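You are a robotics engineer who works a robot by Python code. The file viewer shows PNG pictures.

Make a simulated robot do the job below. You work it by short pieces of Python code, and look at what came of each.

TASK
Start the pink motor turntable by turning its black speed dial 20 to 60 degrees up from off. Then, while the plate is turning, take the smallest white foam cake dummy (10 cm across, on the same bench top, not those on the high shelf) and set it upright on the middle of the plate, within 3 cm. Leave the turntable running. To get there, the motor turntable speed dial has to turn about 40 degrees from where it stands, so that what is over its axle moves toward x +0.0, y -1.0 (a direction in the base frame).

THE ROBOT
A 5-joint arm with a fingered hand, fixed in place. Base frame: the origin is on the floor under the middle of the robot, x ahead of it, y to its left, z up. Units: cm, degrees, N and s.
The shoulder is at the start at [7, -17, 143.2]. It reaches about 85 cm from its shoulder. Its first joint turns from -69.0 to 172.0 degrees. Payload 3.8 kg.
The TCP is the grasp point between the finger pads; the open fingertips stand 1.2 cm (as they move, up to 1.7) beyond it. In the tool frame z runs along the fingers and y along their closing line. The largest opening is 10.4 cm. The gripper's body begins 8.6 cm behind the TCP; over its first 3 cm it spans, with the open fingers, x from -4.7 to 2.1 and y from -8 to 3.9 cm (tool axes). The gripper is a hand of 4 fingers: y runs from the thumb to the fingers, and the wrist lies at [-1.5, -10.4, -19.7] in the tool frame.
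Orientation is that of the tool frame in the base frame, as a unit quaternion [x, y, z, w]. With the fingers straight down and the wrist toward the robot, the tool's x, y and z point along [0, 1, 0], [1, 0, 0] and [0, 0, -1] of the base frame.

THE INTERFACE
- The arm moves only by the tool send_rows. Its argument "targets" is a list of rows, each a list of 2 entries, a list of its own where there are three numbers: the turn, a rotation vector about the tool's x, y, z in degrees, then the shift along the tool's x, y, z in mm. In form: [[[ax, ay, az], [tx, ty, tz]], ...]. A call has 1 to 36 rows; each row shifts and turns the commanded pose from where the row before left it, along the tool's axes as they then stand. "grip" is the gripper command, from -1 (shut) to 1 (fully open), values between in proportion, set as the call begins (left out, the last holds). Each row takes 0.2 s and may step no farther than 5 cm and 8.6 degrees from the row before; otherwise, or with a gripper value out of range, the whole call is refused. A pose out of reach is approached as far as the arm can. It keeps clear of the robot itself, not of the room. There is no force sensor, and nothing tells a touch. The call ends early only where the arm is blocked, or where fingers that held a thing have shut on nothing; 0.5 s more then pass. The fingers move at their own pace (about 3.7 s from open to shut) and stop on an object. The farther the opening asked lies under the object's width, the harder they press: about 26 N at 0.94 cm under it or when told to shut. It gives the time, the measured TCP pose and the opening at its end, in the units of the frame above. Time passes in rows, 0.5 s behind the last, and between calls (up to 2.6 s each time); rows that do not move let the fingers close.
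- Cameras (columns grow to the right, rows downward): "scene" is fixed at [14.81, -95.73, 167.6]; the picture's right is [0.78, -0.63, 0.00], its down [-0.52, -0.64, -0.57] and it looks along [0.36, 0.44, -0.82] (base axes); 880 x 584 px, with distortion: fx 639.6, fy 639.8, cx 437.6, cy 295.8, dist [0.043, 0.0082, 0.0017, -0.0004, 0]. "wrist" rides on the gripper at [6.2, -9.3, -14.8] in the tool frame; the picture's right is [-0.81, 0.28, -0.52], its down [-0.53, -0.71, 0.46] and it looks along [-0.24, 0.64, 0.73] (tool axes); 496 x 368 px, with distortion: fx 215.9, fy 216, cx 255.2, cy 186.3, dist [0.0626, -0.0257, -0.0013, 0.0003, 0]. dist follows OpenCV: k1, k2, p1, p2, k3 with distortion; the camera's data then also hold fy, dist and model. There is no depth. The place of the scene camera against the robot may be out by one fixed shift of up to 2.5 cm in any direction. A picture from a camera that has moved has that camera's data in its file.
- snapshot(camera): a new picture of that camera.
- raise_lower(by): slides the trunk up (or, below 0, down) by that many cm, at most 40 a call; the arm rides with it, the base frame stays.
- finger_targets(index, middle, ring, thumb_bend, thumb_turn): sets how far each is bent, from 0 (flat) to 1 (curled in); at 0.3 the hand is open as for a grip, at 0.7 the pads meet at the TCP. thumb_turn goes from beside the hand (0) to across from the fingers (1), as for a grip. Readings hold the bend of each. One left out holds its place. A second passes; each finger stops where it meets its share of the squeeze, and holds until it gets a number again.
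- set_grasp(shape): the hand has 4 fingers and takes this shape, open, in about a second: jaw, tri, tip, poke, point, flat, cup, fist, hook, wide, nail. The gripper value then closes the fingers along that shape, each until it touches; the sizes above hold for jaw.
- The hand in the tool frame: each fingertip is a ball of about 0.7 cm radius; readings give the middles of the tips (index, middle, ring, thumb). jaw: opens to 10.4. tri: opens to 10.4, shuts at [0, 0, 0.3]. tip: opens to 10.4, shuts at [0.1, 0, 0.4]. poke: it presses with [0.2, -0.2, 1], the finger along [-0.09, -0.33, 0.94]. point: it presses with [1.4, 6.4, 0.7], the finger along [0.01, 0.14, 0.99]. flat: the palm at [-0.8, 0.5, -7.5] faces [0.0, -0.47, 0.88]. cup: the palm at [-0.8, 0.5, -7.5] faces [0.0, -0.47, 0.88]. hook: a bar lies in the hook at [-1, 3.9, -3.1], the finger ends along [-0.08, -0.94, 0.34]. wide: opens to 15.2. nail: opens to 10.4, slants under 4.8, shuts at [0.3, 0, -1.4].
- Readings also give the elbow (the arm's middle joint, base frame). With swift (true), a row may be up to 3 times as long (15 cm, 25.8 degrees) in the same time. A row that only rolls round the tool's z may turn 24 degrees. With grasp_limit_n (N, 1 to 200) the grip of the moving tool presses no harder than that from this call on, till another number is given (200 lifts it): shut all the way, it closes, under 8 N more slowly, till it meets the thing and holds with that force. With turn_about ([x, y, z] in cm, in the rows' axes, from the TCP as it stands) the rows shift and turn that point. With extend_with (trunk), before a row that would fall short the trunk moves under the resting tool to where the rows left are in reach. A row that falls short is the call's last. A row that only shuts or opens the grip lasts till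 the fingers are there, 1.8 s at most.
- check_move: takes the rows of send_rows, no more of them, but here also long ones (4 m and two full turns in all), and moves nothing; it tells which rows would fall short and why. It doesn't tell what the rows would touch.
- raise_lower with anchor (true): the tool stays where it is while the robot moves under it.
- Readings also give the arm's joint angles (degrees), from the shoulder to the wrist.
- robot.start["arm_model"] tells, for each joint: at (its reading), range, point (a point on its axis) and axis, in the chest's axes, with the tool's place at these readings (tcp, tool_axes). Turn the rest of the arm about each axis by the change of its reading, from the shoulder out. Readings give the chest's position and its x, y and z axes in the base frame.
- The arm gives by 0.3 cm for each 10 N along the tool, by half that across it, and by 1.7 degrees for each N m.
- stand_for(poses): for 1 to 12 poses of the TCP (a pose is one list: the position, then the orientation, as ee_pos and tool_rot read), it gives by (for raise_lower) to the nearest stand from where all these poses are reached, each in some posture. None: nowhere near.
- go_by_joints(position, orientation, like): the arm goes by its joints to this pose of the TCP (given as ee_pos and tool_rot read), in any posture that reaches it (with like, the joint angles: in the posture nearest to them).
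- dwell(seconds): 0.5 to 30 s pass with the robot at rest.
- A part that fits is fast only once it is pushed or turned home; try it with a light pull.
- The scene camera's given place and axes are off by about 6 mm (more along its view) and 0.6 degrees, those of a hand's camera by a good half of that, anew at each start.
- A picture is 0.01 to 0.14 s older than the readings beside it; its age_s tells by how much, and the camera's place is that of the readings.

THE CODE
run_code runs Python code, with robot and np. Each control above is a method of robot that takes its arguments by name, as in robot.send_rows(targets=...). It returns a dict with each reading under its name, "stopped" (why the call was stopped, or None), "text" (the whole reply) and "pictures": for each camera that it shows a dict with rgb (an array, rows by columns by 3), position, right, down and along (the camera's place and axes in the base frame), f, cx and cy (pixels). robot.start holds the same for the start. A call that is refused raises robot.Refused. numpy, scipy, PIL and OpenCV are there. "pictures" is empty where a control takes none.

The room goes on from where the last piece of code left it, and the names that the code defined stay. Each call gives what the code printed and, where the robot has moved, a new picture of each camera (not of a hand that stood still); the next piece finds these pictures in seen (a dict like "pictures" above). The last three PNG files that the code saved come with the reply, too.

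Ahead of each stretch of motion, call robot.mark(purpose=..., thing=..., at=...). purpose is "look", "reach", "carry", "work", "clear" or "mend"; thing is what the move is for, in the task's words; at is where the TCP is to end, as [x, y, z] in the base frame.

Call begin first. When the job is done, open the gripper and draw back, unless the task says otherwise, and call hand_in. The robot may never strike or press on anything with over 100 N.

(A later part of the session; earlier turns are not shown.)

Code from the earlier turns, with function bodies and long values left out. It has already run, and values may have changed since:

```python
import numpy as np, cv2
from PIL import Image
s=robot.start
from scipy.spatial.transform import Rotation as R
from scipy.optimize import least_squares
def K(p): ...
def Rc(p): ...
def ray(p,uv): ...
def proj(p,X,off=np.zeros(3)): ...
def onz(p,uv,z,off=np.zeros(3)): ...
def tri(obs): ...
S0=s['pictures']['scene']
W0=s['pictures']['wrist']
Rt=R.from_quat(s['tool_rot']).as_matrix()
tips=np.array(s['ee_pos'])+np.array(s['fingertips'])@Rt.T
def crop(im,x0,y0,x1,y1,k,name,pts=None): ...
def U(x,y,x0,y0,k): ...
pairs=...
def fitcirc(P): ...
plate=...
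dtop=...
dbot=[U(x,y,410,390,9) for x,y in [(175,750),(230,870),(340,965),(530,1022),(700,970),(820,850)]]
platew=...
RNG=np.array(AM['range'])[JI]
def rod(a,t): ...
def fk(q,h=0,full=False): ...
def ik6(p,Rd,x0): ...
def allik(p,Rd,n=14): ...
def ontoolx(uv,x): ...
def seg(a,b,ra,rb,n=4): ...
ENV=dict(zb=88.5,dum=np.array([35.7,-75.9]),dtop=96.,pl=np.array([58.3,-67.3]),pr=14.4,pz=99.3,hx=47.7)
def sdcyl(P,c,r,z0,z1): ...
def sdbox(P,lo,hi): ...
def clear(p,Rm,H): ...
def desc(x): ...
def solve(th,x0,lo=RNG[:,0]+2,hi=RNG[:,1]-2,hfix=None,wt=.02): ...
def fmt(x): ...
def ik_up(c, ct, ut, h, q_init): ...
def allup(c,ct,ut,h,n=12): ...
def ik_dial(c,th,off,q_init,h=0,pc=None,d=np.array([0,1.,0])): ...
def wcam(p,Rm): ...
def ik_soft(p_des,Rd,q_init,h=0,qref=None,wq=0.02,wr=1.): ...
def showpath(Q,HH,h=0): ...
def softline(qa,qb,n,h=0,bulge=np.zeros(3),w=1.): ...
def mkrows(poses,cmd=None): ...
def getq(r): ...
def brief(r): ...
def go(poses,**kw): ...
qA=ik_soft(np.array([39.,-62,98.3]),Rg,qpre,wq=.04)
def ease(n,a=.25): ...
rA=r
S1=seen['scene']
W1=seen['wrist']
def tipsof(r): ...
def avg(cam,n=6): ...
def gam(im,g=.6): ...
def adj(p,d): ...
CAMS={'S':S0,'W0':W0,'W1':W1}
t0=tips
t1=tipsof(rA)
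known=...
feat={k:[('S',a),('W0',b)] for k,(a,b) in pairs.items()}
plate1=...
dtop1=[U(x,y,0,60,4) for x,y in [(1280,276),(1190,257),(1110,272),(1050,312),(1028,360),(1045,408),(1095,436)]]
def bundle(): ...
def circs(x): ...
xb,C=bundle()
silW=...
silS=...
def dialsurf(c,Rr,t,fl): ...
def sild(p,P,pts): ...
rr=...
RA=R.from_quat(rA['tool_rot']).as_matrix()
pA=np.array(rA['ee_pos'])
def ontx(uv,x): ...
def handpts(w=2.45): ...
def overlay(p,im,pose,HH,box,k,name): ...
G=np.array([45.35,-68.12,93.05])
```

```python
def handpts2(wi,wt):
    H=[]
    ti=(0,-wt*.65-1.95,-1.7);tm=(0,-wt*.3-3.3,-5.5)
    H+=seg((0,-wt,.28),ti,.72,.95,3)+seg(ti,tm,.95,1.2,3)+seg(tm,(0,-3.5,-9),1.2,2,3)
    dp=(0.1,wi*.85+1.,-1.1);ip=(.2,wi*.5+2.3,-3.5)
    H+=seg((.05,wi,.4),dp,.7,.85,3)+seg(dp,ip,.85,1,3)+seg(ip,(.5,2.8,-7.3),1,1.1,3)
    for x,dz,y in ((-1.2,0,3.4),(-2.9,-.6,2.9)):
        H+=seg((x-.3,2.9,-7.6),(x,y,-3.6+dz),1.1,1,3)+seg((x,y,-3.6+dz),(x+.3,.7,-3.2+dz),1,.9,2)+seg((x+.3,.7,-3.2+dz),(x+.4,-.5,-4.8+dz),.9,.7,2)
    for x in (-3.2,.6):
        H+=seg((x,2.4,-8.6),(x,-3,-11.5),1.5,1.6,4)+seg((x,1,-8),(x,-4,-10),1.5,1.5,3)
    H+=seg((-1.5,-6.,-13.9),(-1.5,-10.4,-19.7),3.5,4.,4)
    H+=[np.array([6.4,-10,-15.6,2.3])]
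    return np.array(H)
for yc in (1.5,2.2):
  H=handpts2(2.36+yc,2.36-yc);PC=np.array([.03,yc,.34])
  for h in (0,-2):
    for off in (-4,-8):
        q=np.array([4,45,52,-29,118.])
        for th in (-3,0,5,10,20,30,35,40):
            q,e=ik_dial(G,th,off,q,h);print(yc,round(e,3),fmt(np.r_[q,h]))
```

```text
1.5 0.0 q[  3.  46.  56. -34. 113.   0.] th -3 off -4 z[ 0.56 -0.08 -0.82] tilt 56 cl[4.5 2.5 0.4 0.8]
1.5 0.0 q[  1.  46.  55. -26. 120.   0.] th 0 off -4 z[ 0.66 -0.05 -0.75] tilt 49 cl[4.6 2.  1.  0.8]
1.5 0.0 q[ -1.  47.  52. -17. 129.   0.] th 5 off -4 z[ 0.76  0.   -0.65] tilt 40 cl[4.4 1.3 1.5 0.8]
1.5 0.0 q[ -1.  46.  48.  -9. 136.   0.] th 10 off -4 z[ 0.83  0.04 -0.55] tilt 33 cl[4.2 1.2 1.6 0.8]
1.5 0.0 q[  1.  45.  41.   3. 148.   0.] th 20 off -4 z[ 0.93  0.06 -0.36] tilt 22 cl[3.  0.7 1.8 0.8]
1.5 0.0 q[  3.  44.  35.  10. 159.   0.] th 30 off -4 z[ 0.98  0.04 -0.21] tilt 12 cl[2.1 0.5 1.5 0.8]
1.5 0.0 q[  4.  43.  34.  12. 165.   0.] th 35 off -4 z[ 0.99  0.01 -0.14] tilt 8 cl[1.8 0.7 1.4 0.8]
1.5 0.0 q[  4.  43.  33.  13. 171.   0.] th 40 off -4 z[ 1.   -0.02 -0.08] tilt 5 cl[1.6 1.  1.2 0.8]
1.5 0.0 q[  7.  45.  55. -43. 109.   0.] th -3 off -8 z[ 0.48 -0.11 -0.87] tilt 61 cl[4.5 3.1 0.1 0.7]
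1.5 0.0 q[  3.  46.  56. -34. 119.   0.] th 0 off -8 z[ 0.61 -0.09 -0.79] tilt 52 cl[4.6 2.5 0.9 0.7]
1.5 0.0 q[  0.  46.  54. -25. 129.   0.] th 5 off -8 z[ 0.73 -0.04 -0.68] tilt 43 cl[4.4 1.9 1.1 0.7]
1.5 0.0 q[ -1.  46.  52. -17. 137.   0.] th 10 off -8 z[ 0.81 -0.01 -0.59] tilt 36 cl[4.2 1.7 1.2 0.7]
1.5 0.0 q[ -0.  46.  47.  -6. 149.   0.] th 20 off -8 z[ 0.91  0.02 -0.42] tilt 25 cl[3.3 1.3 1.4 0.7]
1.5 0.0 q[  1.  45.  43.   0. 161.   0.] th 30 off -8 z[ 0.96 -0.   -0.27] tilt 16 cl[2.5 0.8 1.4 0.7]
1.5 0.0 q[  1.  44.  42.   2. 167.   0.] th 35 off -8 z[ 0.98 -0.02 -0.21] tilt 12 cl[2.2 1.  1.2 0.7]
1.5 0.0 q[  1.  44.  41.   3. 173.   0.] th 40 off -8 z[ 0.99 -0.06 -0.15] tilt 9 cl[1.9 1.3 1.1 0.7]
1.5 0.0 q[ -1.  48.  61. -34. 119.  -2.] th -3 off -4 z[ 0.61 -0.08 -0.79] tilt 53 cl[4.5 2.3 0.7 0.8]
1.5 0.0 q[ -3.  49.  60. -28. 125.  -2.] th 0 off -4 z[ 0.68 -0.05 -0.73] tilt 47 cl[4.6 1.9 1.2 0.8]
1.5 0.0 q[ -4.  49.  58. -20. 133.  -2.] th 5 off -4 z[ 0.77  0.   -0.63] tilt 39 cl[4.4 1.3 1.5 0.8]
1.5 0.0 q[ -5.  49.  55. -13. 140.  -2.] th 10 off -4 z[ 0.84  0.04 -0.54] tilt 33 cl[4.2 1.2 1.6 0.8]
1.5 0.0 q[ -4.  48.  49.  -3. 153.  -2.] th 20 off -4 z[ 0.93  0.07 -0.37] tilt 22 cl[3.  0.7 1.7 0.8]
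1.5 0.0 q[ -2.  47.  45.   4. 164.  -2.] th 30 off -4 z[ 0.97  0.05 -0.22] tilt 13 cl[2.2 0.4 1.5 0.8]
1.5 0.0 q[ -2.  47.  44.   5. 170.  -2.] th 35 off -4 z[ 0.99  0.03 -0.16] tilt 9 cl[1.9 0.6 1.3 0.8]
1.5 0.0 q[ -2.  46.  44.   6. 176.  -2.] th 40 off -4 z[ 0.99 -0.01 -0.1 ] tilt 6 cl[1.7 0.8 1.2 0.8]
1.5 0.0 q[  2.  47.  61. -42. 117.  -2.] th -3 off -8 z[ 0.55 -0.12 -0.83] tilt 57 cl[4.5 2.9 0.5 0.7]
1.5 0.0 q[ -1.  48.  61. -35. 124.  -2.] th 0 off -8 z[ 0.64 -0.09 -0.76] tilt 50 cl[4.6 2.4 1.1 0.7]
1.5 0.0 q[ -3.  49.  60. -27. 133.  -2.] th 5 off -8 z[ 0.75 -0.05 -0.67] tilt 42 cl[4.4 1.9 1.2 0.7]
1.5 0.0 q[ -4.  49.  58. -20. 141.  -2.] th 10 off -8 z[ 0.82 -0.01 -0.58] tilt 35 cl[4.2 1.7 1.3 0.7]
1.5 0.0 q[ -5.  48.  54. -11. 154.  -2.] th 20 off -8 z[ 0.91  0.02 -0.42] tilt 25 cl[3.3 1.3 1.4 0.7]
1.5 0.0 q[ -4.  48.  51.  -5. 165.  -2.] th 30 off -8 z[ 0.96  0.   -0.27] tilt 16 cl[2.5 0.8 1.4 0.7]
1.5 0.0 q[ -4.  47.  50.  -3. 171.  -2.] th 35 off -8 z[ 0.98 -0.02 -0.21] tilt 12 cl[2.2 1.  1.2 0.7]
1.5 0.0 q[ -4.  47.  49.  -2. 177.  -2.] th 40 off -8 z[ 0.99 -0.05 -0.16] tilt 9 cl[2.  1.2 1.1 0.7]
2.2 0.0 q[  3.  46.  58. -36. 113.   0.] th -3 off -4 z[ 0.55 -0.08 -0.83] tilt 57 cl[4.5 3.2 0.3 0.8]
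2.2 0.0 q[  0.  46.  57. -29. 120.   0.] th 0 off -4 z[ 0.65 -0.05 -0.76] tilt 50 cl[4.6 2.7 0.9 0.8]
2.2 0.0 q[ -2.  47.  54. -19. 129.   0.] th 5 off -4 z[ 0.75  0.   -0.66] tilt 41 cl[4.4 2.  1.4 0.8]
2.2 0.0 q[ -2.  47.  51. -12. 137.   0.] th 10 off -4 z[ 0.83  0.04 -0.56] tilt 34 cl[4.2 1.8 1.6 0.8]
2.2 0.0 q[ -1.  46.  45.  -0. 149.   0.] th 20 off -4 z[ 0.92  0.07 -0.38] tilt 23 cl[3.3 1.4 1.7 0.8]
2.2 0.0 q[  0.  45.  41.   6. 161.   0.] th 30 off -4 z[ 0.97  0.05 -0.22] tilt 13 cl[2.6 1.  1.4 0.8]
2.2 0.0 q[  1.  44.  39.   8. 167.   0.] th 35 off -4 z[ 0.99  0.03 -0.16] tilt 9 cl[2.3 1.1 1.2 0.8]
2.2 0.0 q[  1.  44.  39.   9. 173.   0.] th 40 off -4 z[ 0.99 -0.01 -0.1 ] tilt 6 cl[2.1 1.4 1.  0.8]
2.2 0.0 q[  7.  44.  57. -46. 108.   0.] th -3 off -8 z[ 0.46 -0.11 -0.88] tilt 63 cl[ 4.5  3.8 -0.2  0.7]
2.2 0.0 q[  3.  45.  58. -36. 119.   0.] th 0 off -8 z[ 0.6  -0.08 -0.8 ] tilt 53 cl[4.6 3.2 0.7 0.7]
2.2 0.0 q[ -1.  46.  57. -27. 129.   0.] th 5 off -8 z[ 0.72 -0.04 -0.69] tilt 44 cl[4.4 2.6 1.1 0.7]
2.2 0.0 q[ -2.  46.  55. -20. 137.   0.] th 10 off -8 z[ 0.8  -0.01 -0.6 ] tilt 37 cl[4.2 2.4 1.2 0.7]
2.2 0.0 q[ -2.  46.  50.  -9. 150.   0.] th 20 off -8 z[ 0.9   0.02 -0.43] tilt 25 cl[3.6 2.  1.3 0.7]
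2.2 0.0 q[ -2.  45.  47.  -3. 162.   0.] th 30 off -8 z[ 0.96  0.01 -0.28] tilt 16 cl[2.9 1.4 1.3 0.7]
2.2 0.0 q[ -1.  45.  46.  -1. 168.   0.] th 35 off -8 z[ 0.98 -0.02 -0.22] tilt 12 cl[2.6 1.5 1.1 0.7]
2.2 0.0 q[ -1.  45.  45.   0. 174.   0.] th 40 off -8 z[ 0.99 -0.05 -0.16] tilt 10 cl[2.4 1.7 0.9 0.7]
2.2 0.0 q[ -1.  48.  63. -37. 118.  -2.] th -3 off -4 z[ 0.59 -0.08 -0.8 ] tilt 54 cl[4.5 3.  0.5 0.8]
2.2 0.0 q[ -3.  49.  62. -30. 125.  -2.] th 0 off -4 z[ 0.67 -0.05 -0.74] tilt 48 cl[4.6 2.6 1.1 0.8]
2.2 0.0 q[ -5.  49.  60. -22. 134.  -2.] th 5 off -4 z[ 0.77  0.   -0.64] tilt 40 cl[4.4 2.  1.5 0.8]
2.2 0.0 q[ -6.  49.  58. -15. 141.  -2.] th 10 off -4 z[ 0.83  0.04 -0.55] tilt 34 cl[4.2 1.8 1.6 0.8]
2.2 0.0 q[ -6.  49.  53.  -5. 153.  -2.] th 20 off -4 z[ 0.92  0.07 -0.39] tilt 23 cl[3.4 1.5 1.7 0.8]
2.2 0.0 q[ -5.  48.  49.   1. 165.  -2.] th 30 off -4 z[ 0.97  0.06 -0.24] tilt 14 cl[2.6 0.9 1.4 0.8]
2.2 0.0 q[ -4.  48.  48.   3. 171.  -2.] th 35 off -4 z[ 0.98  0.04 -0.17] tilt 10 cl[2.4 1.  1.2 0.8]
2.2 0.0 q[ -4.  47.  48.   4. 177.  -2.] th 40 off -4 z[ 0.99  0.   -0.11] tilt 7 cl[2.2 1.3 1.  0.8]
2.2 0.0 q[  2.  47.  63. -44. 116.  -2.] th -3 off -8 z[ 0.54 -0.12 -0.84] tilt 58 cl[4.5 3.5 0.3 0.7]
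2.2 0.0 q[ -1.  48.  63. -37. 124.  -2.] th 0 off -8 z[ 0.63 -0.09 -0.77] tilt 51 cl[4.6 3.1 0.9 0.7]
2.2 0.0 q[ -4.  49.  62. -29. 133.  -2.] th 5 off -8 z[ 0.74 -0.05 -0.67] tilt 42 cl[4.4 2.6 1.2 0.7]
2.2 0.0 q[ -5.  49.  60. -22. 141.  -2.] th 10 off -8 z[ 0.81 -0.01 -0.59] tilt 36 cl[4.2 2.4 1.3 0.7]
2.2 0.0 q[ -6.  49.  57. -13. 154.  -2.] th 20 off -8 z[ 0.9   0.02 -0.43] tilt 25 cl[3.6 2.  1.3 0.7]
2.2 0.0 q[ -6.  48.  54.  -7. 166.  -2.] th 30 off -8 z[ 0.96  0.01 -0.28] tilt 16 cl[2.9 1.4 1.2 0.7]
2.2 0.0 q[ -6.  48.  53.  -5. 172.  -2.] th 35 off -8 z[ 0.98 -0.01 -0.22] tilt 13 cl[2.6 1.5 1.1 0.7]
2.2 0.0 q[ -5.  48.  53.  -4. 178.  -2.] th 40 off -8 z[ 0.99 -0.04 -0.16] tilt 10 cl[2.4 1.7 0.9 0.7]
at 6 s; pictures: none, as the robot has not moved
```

```python
DC=np.array([45.25,-68.12,93.05])
def dialclear(p,Rm,HH):
    P=p+HH[:,:3]@Rm.T
    return (sdcyl(P[:,[1,2,0]],DC[1:],1.68,DC[0]-.55,DC[0]+.55)-HH[:,3]).min()
Ho=handpts2(3.99,4.18)
qB,e=ik_dial(G+[-.5,0,0],0.5,-5,[3,46,56,-30,120.],pc=np.array([.03,.9,.34]));print(qB,e)
def bez(qa,qb,c,n,h=0,w=3.):
    pa,pb=fk(qa,h)[0],fk(qb,h)[0];Q=[];P=[pa]+[np.array(k,float) for k in c]+[pb]
    from math import comb
    m=len(P)-1
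    for t in ease(n):
        ql=qa+(qb-qa)*t;pd=sum(comb(m,i)*t**i*(1-t)**(m-i)*P[i] for i in range(m+1))
        Q.append(least_squares(lambda q:np.r_[w*(fk(q,h)[0]-pd),.1*(q-ql)],ql,bounds=(RNG[:,0],RNG[:,1])).x)
    return Q
Q=bez(qA,qB,[[40.3,-65,96.5],[42,-67.3,94.2]],11)
for q in Q:
    p,Rm=fk(q);print(q.round(0),p,Rm[:,2],clear(p,Rm,Ho).round(1),round(dialclear(p,Rm,Ho),2))
print('model-vs-read',fk(getq(rA))[0]-pA,qA,getq(rA))
print(robot.check_move(targets=mkrows([fk(q) for q in Q]))['text'])
```

```text
[  0.34  46.8   53.99 -25.5  122.2 ] 8.863854037965706e-14
[-25.  60.  88. -48. 151.] [ 39.06 -62.13  98.22] [ 0.66 -0.09 -0.74] [9.3 5.5 4.5 6.4] 6.31
[-24.  59.  85. -46. 149.] [ 39.34 -62.75  97.83] [ 0.66 -0.09 -0.74] [9.  4.8 4.1 6.1] 5.77
[-21.  57.  81. -43. 146.] [ 39.84 -63.72  97.16] [ 0.66 -0.09 -0.74] [8.3 3.8 3.7 5.5] 4.95
[-18.  55.  77. -41. 142.] [ 40.4  -64.62  96.47] [ 0.66 -0.09 -0.74] [7.6 2.9 3.4 5. ] 4.18
[-14.  53.  73. -38. 139.] [ 41.   -65.41  95.79] [ 0.66 -0.08 -0.74] [7.  2.3 3.1 4.4] 3.47
[-11.  52.  69. -35. 135.] [ 41.66 -66.08  95.14] [ 0.66 -0.08 -0.74] [6.4 1.9 2.8 3.8] 2.77
[ -8.  50.  64. -33. 132.] [ 42.38 -66.61  94.54] [ 0.66 -0.07 -0.74] [5.8 1.7 2.5 3.1] 2.08
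[ -5.  49.  60. -30. 128.] [ 43.17 -66.98  94.  ] [ 0.66 -0.07 -0.74] [5.2 1.5 2.3 2.4] 1.42
[ -2.  48.  57. -27. 125.] [ 44.01 -67.18  93.55] [ 0.67 -0.06 -0.74] [4.8 1.3 1.9 1.6] 0.89
[ -0.  47.  54. -26. 123.] [ 44.56 -67.21  93.33] [ 0.67 -0.05 -0.74] [4.6 1.3 1.7 1.2] 0.72
[  0.  47.  54. -26. 122.] [ 44.68 -67.2   93.29] [ 0.67 -0.05 -0.74] [4.6 1.3 1.7 1. ] 0.7
model-vs-read [-0.05  0.06  0.01] [-25.62  59.76  88.11 -48.05 151.66] [-25.5  59.7  88.2 -48.3 151.6]
every row is in reach
fingertips at the last pose, as now bent (base frame): [[44.7, -71.2, 93.1], [40.9, -66.4, 96.2], [39.3, -66.0, 95.7], [45.3, -63.0, 93.1]]
at 6 s; pictures: scene, wrist
```

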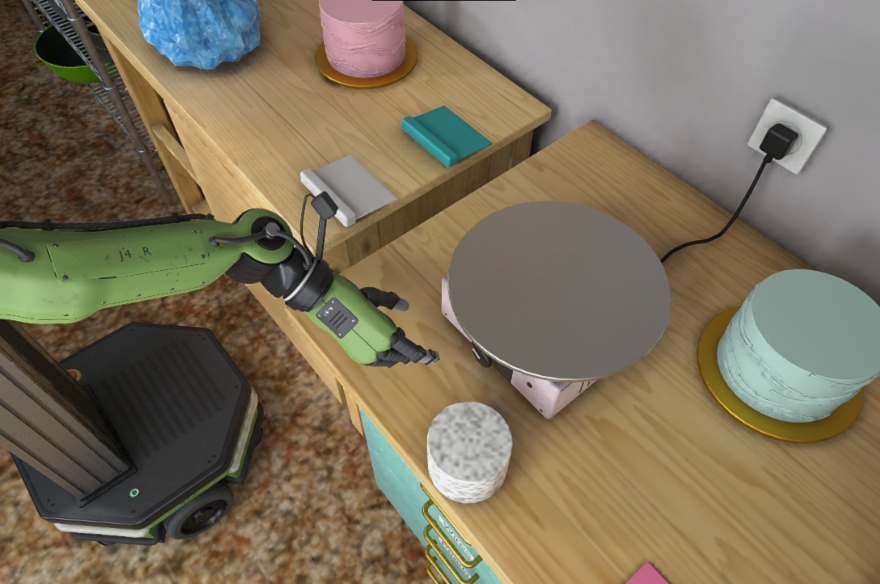

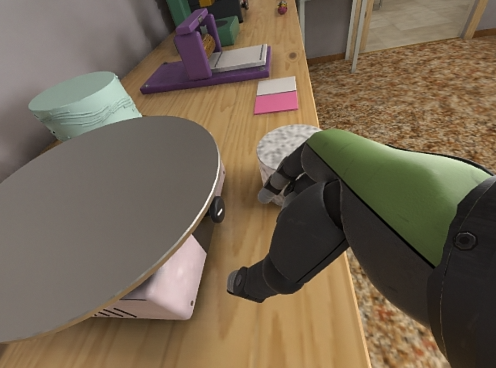

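```python
robot.mark(purpose='reach',thing='black speed dial',at=[45.2,-66.5,93.3])
rB=go([fk(q) for q in Q])
S2=robot.snapshot(camera='scene')['pictures']['scene'];W2=robot.snapshot(camera='wrist')['pictures']['wrist']
def view(r,S,W):
    cw=adj(W,xb[6:12]);T=np.vstack([tipsof(r)[[0,3]],[44.7,-68.14,93.06],[44.69,-66.71,93.82]]);print('tips',T[:2])
    crop(gam(S['rgb'],.7),420,300,530,420,9,'a.png',proj(C['S'],T))
    crop(gam(W['rgb'],.7),200,160,320,300,8,'b.png',proj(cw,T))
view(rB,S2,W2)
```

```text
{'stopped': None, 'time_s': 8.2, 'ee_pos': [44.71, -67.39, 93.34], 'tool_rot': [0.934, -0.043, 0.356, 0.013], 'finger_gap': 6.84, 'bend': [0.44, 0.93, 0.95, 0.44, 1.0], 'fingertips': [[0.06, 3.99, 0.4], [-0.84, -0.42, -4.72], [-2.47, -0.68, -5.5], [0.0, -4.18, 0.25]], 'joint angles': [0.4, 46.8, 0.0, 54.0, 0.0, -25.7, 122.0], 'chest position': [-0.19, -0.04, 143.06]}
 err pos [ 0.03 -0.19  0.05] rot [-0.11  0.29 -0.13]
tips [[ 44.66 -71.39  93.06]
 [ 45.25 -63.24  93.18]]
at 8 s; pictures: scene, wrist, a.png, b.png
```

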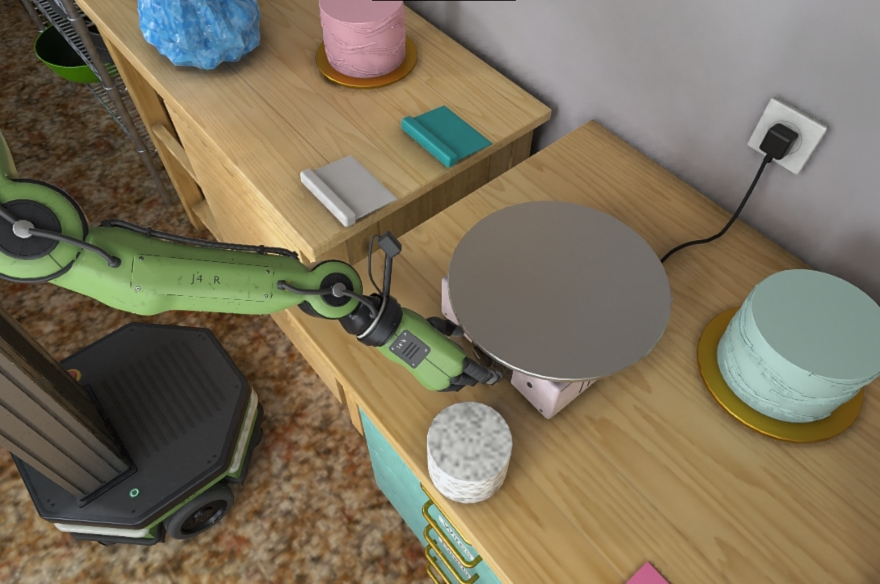

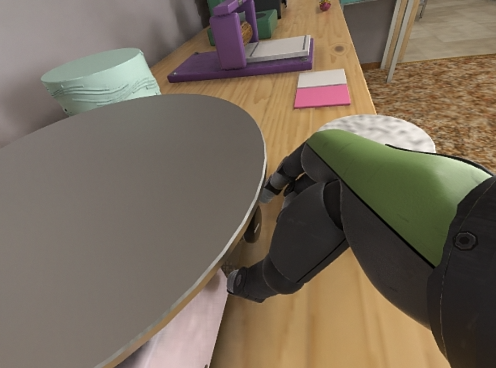

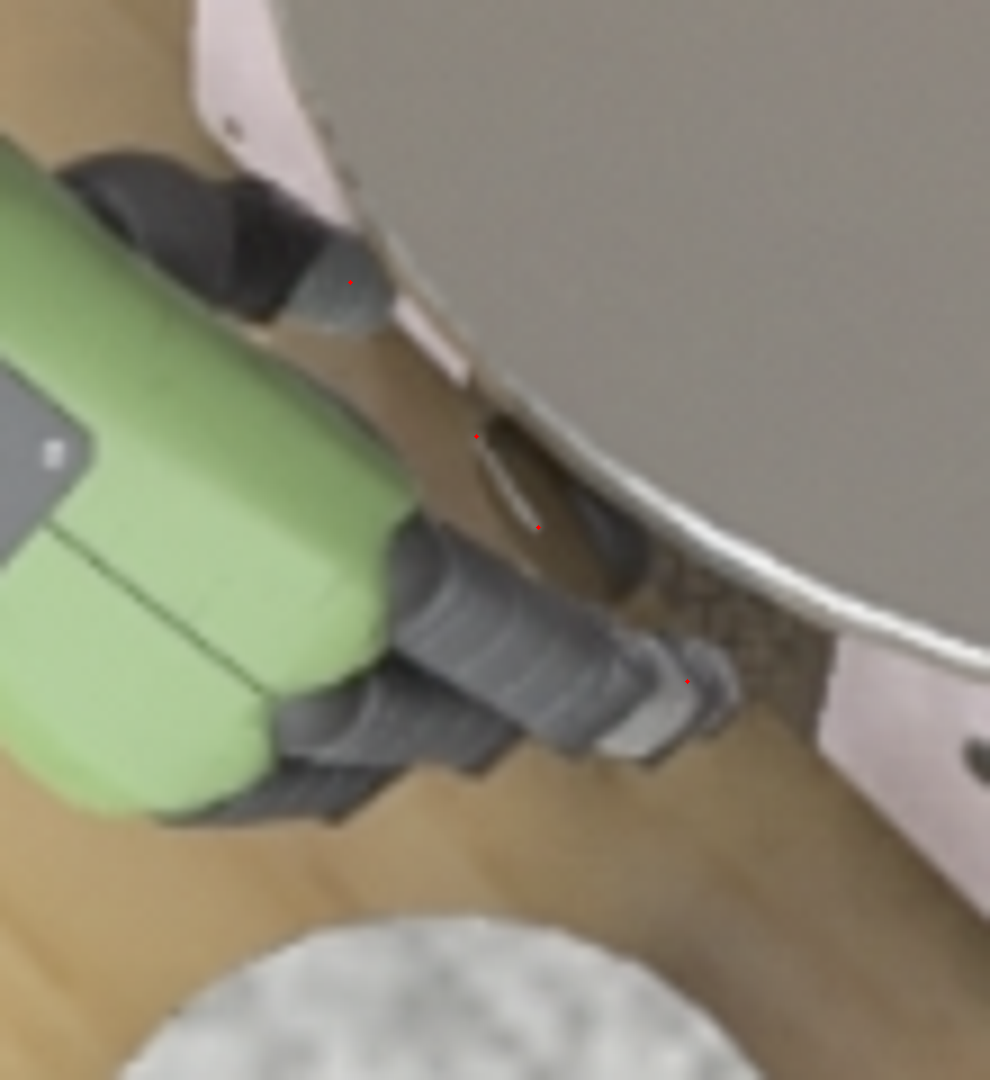

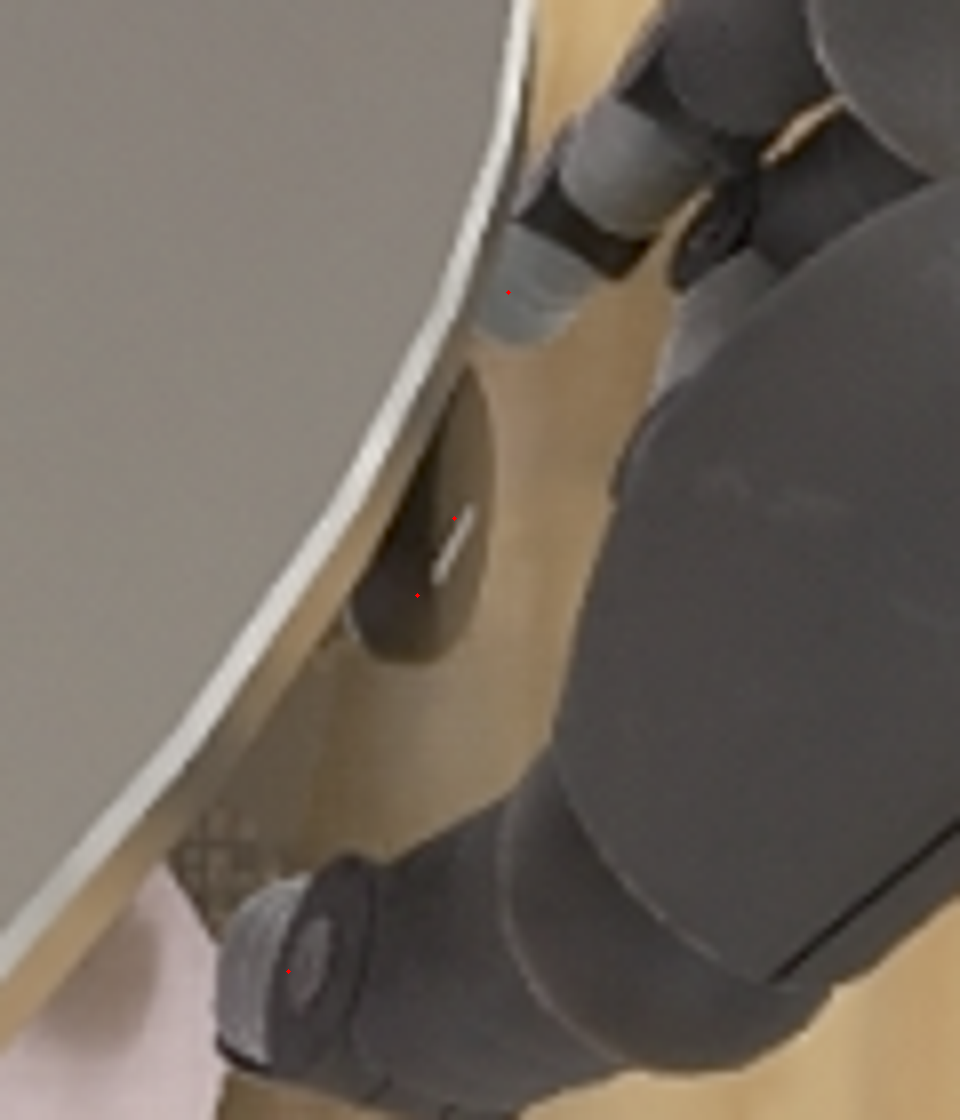

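```python
CAMS['W2']=W2;t2=tipsof(rB)
known+=[('S',t2[3],U(344,283,420,300,9),.6),('S',t2[0],U(688,683,420,300,9),.8),('W2',t2[0],U(517,297,200,160,8),.6),('W2',t2[3],U(297,965,200,160,8),1.5)]
feat['ptr_in'].append(('W2',U(468,511,200,160,8)));feat['ptr_out'].append(('W2',U(439,580,200,160,8)))
feat['card'].append(('W2',np.array([292.8,107.5])))
fk_=list(feat)
crop(W2['rgb'],140,50,450,300,4,'c.png')
xb,C=bundle()
for k in ('ptr_in','ptr_out'):
    print(k,tri([(C[c],u) for c,u in feat[k]]),tri([(C[c],u) for c,u in feat[k] if c!='W1']))
print(R.from_quat(rB['tool_rot']).as_matrix().T@(W2['position']-rB['ee_pos']),RA.T@(W1['position']-pA),Rt.T@(W0['position']-s['ee_pos']))
```

```text
cost 24.11852199871891 159
scene [-0.49  1.28 -0.39  0.41  0.55  0.26] wrist [-0.14 -0.19  0.27  0.35  0.15 -0.12]
plate [ 58.23 -68.12  98.68  14.53] [0.07 0.05 0.07 0.04] dummy [ 35.57 -76.42  95.33] [0.07 0.07 0.09]
c1 [ 95.68 -32.68  85.34] [0.35 0.17 0.35]
c2 [ 97.76 -41.05  87.17] [0.32 0.16 0.3 ]
teal [ 80.   -18.81  85.77] [0.33 0.22 0.43]
teal2 [ 79.86 -32.94  85.91] [0.25 0.14 0.31]
white [ 57.7  -18.89  85.99] [0.14 0.16 0.33]
white2 [ 57.67 -32.85  85.9 ] [0.12 0.09 0.23]
screwL [ 47.04 -58.46  90.09] [0.08 0.06 0.16]
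screwR [ 47.03 -77.83  90.06] [0.09 0.08 0.13]
panelL [ 47.03 -64.11  89.29] [0.08 0.06 0.14]
ptr_in [ 44.64 -68.17  93.13] [0.07 0.06 0.1 ]
ptr_out [ 44.58 -66.77  93.97] [0.08 0.06 0.11]
card [ 44.07 -98.7   88.18] [0.11 0.12 0.15]
[-0.5  0.3  0.1  0.3 -0.7  0.3  0.3  0.3  0.3 -0.1  0.1 -2.3  1.8  0.7
  1.2  1.1  0.6 -0.5  0.4 -0.8  0.3 -0.6  0.9 -0.  -0.3 -0.2 -1.2 -1.
 -0.2  0.5]
ptr_in (array([ 44.66, -68.16,  93.12]), [array([-0. , -0.1]), array([ 0.6, -0.2]), array([-0.8,  0.2])]) (array([ 44.62, -68.18,  93.15]), [array([-0.2,  0.1]), array([-0.3, -0.1])])
ptr_out (array([ 44.61, -66.75,  93.93]), [array([-0.1,  0. ]), array([ 0.8, -0.6]), array([-1.3,  0.7])]) (array([ 44.55, -66.79,  94.01]), [array([-0.3,  0.2]), array([-0.6, -0.2])])
[  6.07  -9.38 -14.82] [  6.15  -9.37 -14.65] [  6.32  -9.15 -14.67]
at 8 s; pictures: c.png
```

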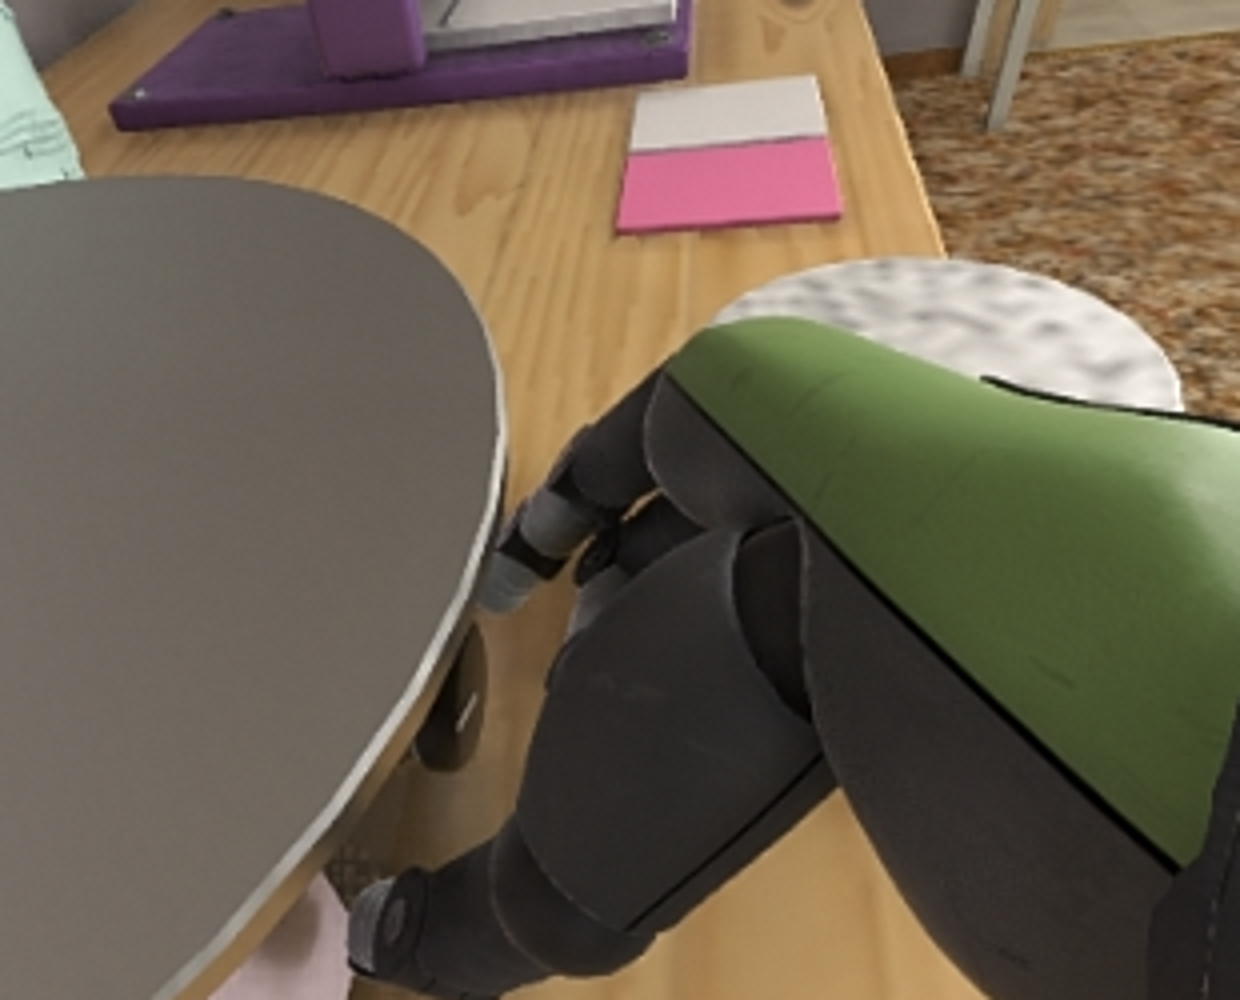

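```python
DC=np.array([45.17,-68.16,93.12]);G=DC+[.1,0,0];PC=np.array([.03,1.55,.34]);H=handpts2(3.9,.8)
qC,e=ik_dial(G,0.5,-5.5,qB);print(fmt(np.r_[qC,0]),clear(*fk(qC),Ho))
r=go([fk(qB+(qC-qB)*t) for t in (.3,.75,1)],grasp_limit_n=16)
rC=robot.finger_targets(index=0.54,thumb_bend=0.81);brief(rC)
view(rC,robot.snapshot(camera='scene')['pictures']['scene'],robot.snapshot(camera='wrist')['pictures']['wrist'])
```

```text
q[  1.  46.  56. -28. 121.   0.] th 0 off -6 z[ 0.65 -0.06 -0.75] tilt 49 cl[4.7 2.1 1.1 0.8] [4.67 2.13 1.14 0.52]
{'stopped': None, 'time_s': 9.1, 'ee_pos': [45.15, -66.68, 93.29], 'tool_rot': [0.936, -0.046, 0.35, 0.013], 'finger_gap': 6.84, 'bend': [0.44, 0.93, 0.95, 0.44, 1.0], 'fingertips': [[0.06, 3.99, 0.4], [-0.84, -0.42, -4.72], [-2.47, -0.68, -5.5], [0.0, -4.18, 0.25]], 'joint angles': [0.9, 46.4, 0.0, 55.4, 0.0, -28.3, 121.3], 'chest position': [-0.17, -0.03, 143.06]}
 err pos [-0.02 -0.08 -0.08] rot [-0.04  0.08  0.04]
{'stopped': None, 'time_s': 10.4, 'ee_pos': [45.41, -66.4, 93.39], 'tool_rot': [0.935, -0.045, 0.351, 0.012], 'finger_gap': 1.63, 'bend': [0.52, 0.93, 0.95, 0.78, 1.0], 'fingertips': [[0.87, 2.87, 0.45], [-0.84, -0.42, -4.72], [-2.47, -0.68, -5.5], [0.64, -0.1, 0.04]], 'joint angles': [1.1, 46.2, 0.0, 55.5, 0.0, -28.4, 121.2], 'chest position': [0.12, -0.06, 143.13]}
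 err pos [0.24 0.2  0.02] rot [ 0.02 -0.07  0.19]
tips [[ 46.09 -69.35  93.6 ]
 [ 45.93 -66.35  93.78]]
at 10 s; pictures: scene, wrist, a.png, b.png
```

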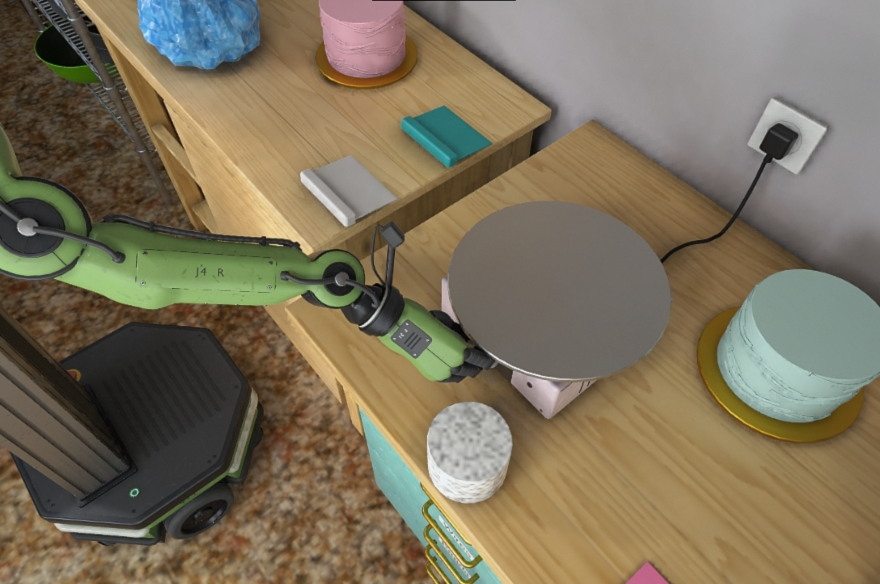

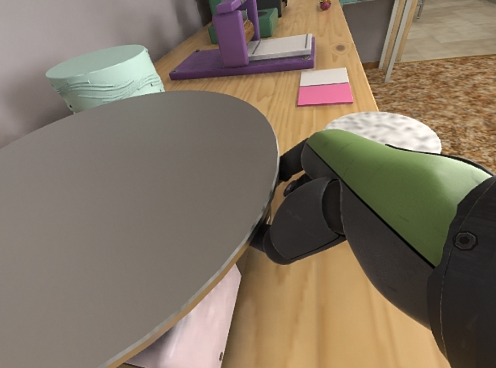

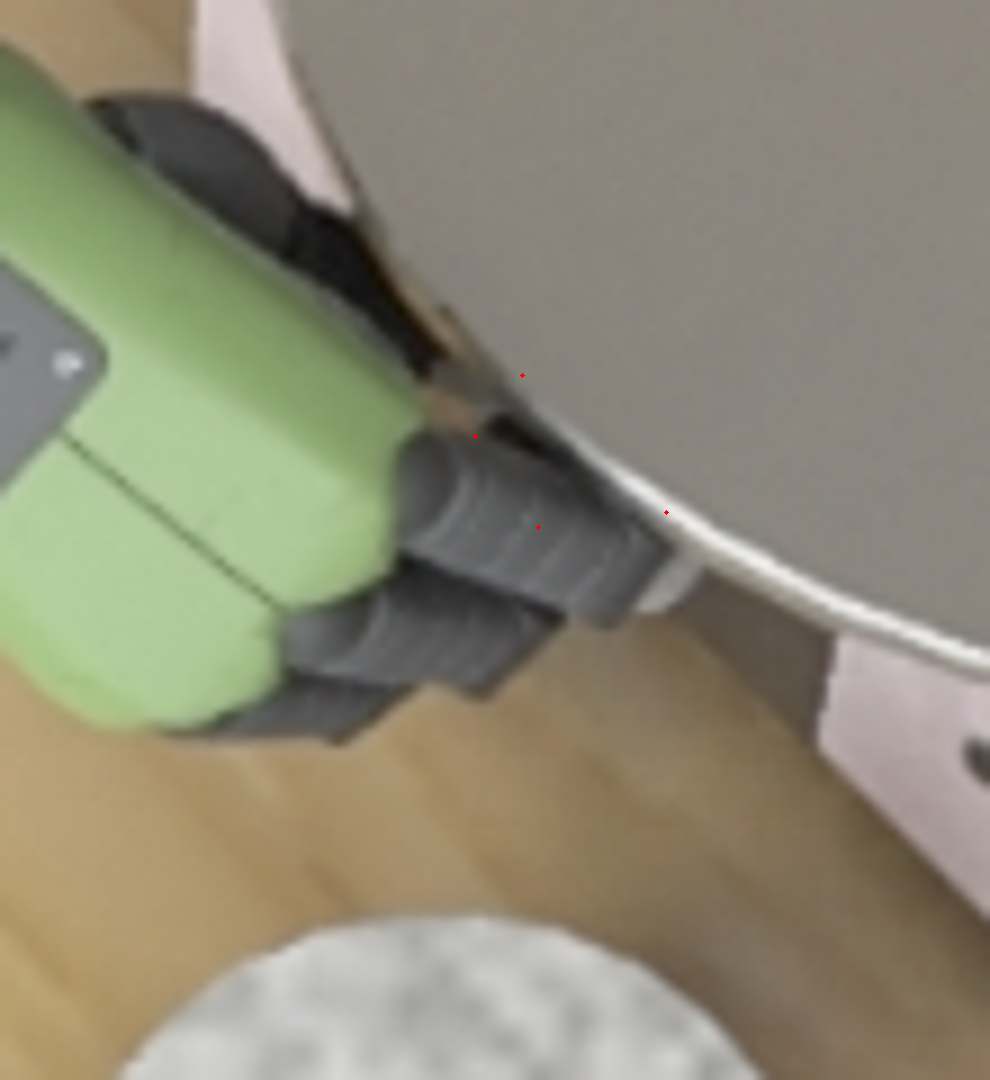

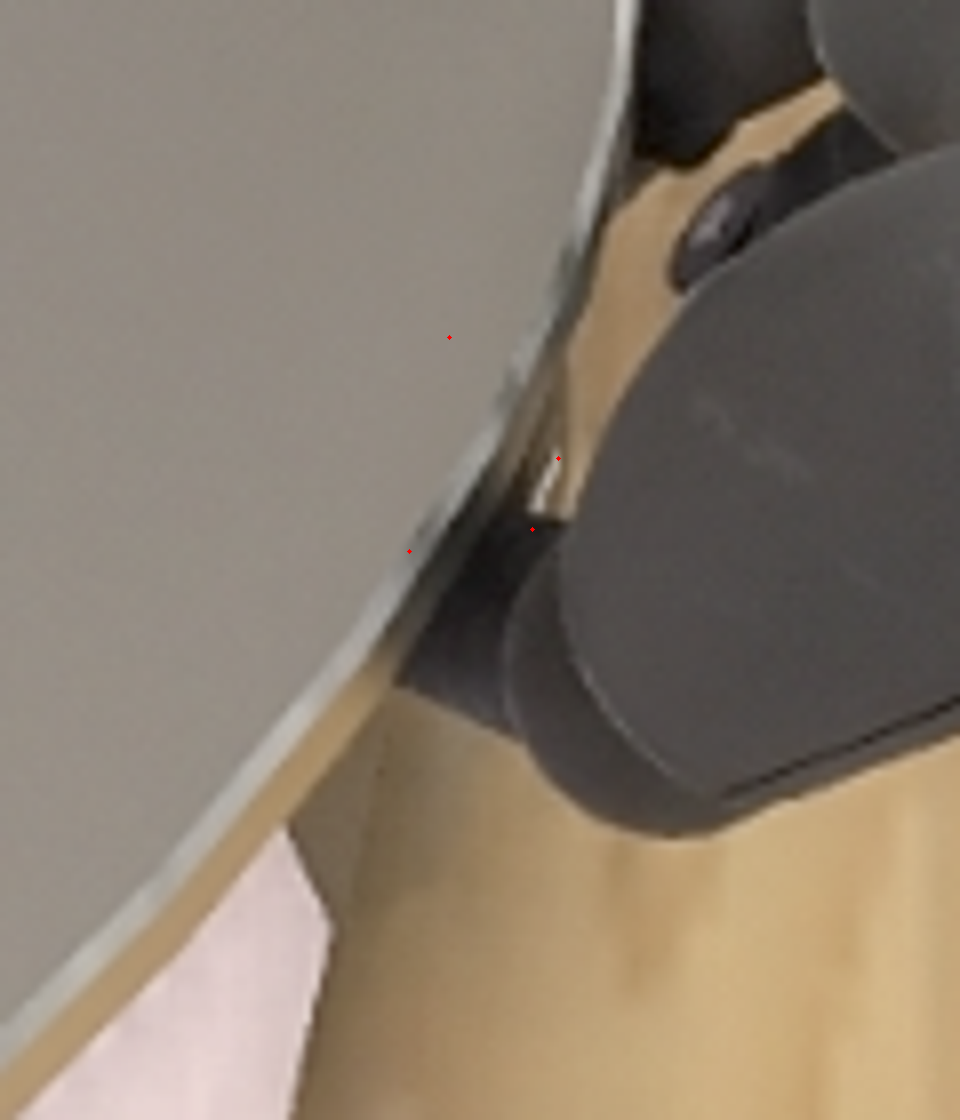

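```python
robot.mark(purpose='mend',thing='black speed dial',at=[45.0,-66.6,93.2])
rD=robot.finger_targets(index=0.41,thumb_bend=0.66);brief(rD)
view(rD,robot.snapshot(camera='scene')['pictures']['scene'],robot.snapshot(camera='wrist')['pictures']['wrist'])
```

```text
{'stopped': None, 'time_s': 11.6, 'ee_pos': [45.23, -66.63, 93.46], 'tool_rot': [0.935, -0.047, 0.35, 0.014], 'finger_gap': 4.4, 'bend': [0.41, 0.93, 0.95, 0.66, 1.0], 'fingertips': [[0.6, 4.48, 0.4], [-0.84, -0.42, -4.72], [-2.47, -0.68, -5.5], [0.35, -1.39, 0.33]], 'joint angles': [1.0, 46.4, 0.0, 55.3, 0.0, -28.2, 121.3], 'chest position': [0.14, -0.1, 143.21]}
 err pos [ 0.06 -0.03  0.09] rot [-0.11  0.04 -0.11]
tips [[ 45.5  -71.16  93.52]
 [ 45.84 -65.29  93.45]]
at 12 s; pictures: scene, wrist, a.png, b.png
```

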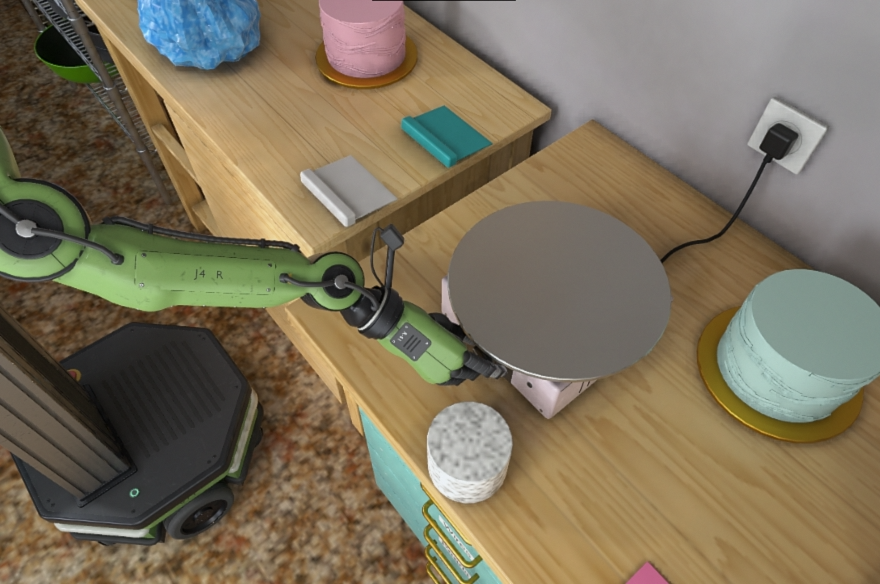

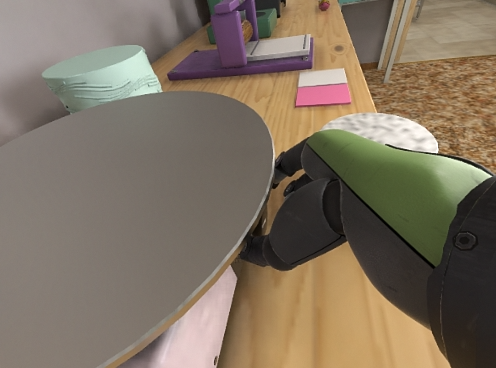

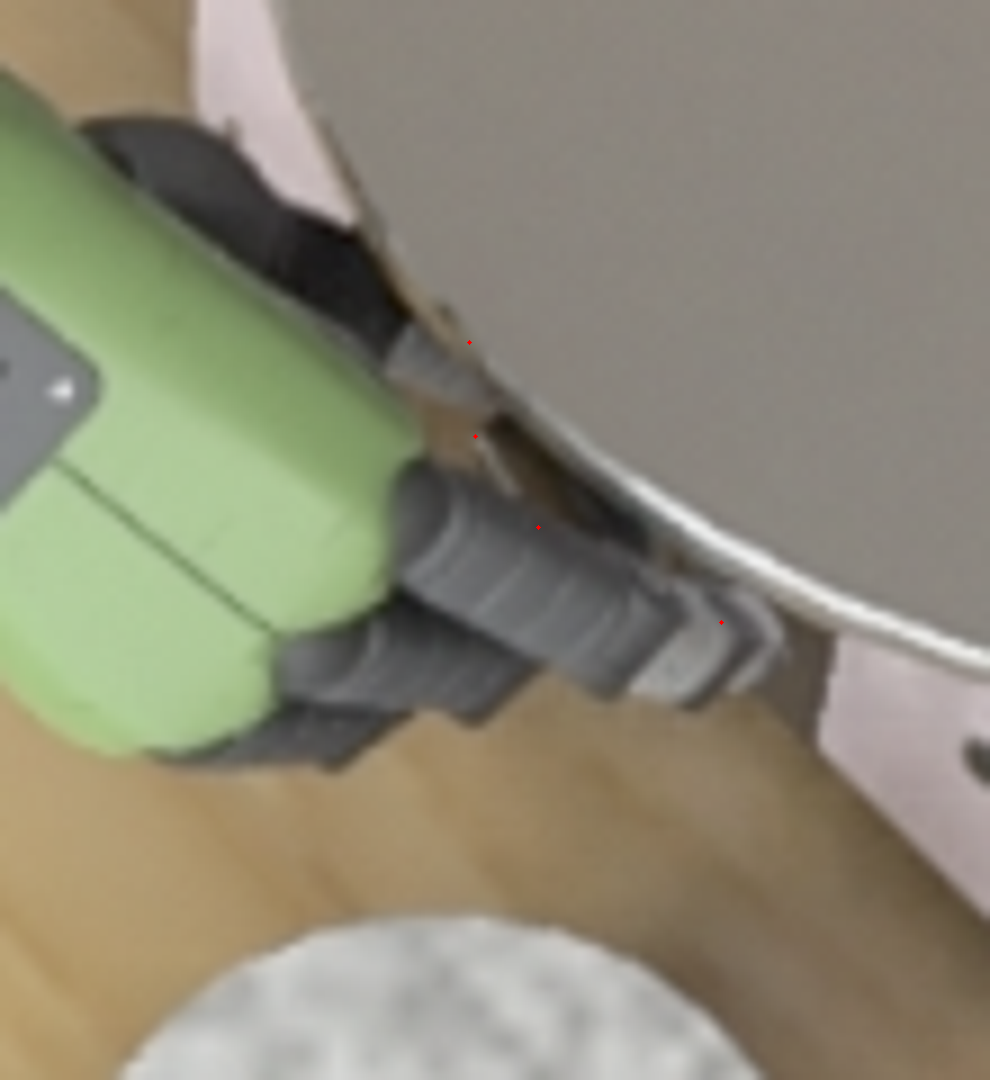

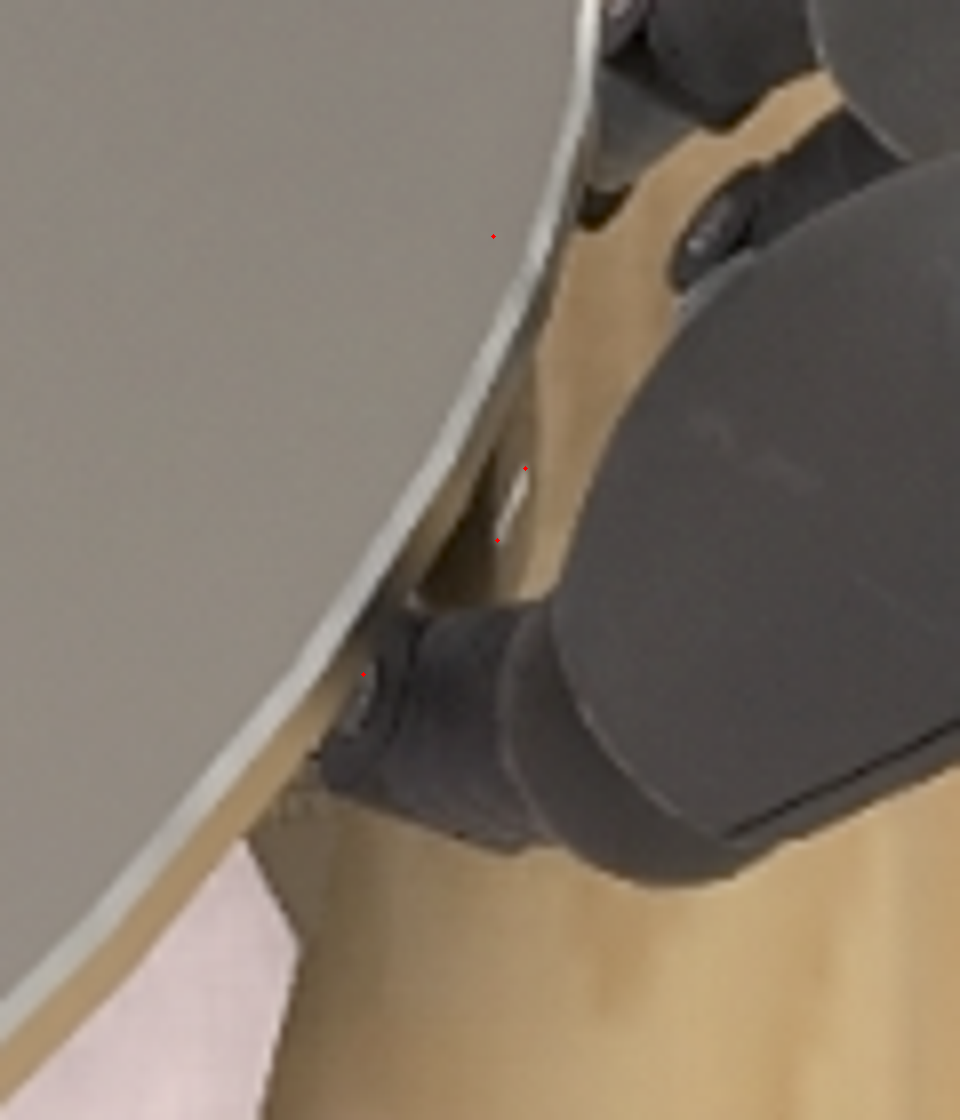

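```python
G=DC+[0.02,0,-.02];PC=np.array([.55,1.6,.31]);H=handpts2(3.9,.8);H[:18,0]+=np.r_[.5,.45,.4,.4,.3,.2,.2,.1,0,.55,.5,.45,.45,.35,.3,.3,.15,0]
qE,e=ik_dial(G,0.5,-5.5,qC);print(fmt(np.r_[qE,0]))
r=go([fk(qC+(qE-qC)*t) for t in (.5,1)])
rE=robot.finger_targets(index=0.478,thumb_bend=0.762);brief(rE)
view(rE,robot.snapshot(camera='scene')['pictures']['scene'],robot.snapshot(camera='wrist')['pictures']['wrist'])
q=qE
for th in (5,10,20,25,30,35,38):
    q,e=ik_dial(G,th,-6.5,q);print(round(e,3),fmt(np.r_[q,0]))
```

```text
q[  0.  46.  56. -29. 121.   0.] th 0 off -6 z[ 0.65 -0.06 -0.76] tilt 50 cl[4.6 2.  1.4 0.9]
{'stopped': None, 'time_s': 12.4, 'ee_pos': [44.66, -66.49, 92.92], 'tool_rot': [0.936, -0.047, 0.348, 0.012], 'finger_gap': 4.39, 'bend': [0.41, 0.93, 0.95, 0.66, 1.0], 'fingertips': [[0.6, 4.48, 0.4], [-0.84, -0.42, -4.72], [-2.47, -0.68, -5.5], [0.35, -1.39, 0.33]], 'joint angles': [0.0, 46.4, 0.0, 55.8, 0.0, -28.4, 121.8], 'chest position': [0.15, -0.09, 143.21]}
 err pos [-0.07  0.02 -0.07] rot [ 0.06 -0.27 -0.03]
{'stopped': None, 'time_s': 13.6, 'ee_pos': [44.74, -66.06, 93.09], 'tool_rot': [0.936, -0.046, 0.348, 0.011], 'finger_gap': 2.67, 'bend': [0.45, 0.93, 0.95, 0.75, 1.0], 'fingertips': [[0.68, 4.05, 0.4], [-0.84, -0.42, -4.72], [-2.47, -0.68, -5.5], [0.2, -0.19, 0.22]], 'joint angles': [-0.1, 46.3, 0.0, 56.2, 0.0, -28.5, 122.0], 'chest position': [0.02, 0.1, 143.17]}
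 err pos [0.01 0.45 0.1 ] rot [ 0.13 -0.28  0.11]
tips [[ 45.13 -70.17  93.18]
 [ 45.05 -65.9   93.06]]
0.0 q[ -1.  46.  54. -22. 129.   0.] th 5 off -6 z[ 0.73 -0.02 -0.68] tilt 43 cl[4.5 1.7 1.5 0.9]
0.0 q[ -2.  46.  51. -15. 137.   0.] th 10 off -6 z[ 0.81  0.01 -0.58] tilt 36 cl[4.1 1.5 1.6 0.9]
0.0 q[ -1.  45.  45.  -3. 149.   0.] th 20 off -6 z[ 0.91  0.04 -0.41] tilt 24 cl[2.9 1.1 1.7 0.9]
0.0 q[  0.  45.  43.   0. 155.   0.] th 25 off -6 z[ 0.94  0.03 -0.33] tilt 19 cl[2.4 0.8 1.6 0.9]
0.0 q[  1.  44.  41.   3. 160.   0.] th 30 off -6 z[ 0.97  0.02 -0.26] tilt 15 cl[2.  0.9 1.5 0.9]
0.0 q[  1.  44.  40.   5. 166.   0.] th 35 off -6 z[ 0.98 -0.   -0.19] tilt 11 cl[1.8 1.1 1.3 0.9]
0.0 q[  1.  44.  39.   6. 170.   0.] th 38 off -6 z[ 0.99 -0.02 -0.16] tilt 9 cl[1.6 1.3 1.2 0.9]
at 14 s; pictures: scene, wrist, a.png, b.png
```

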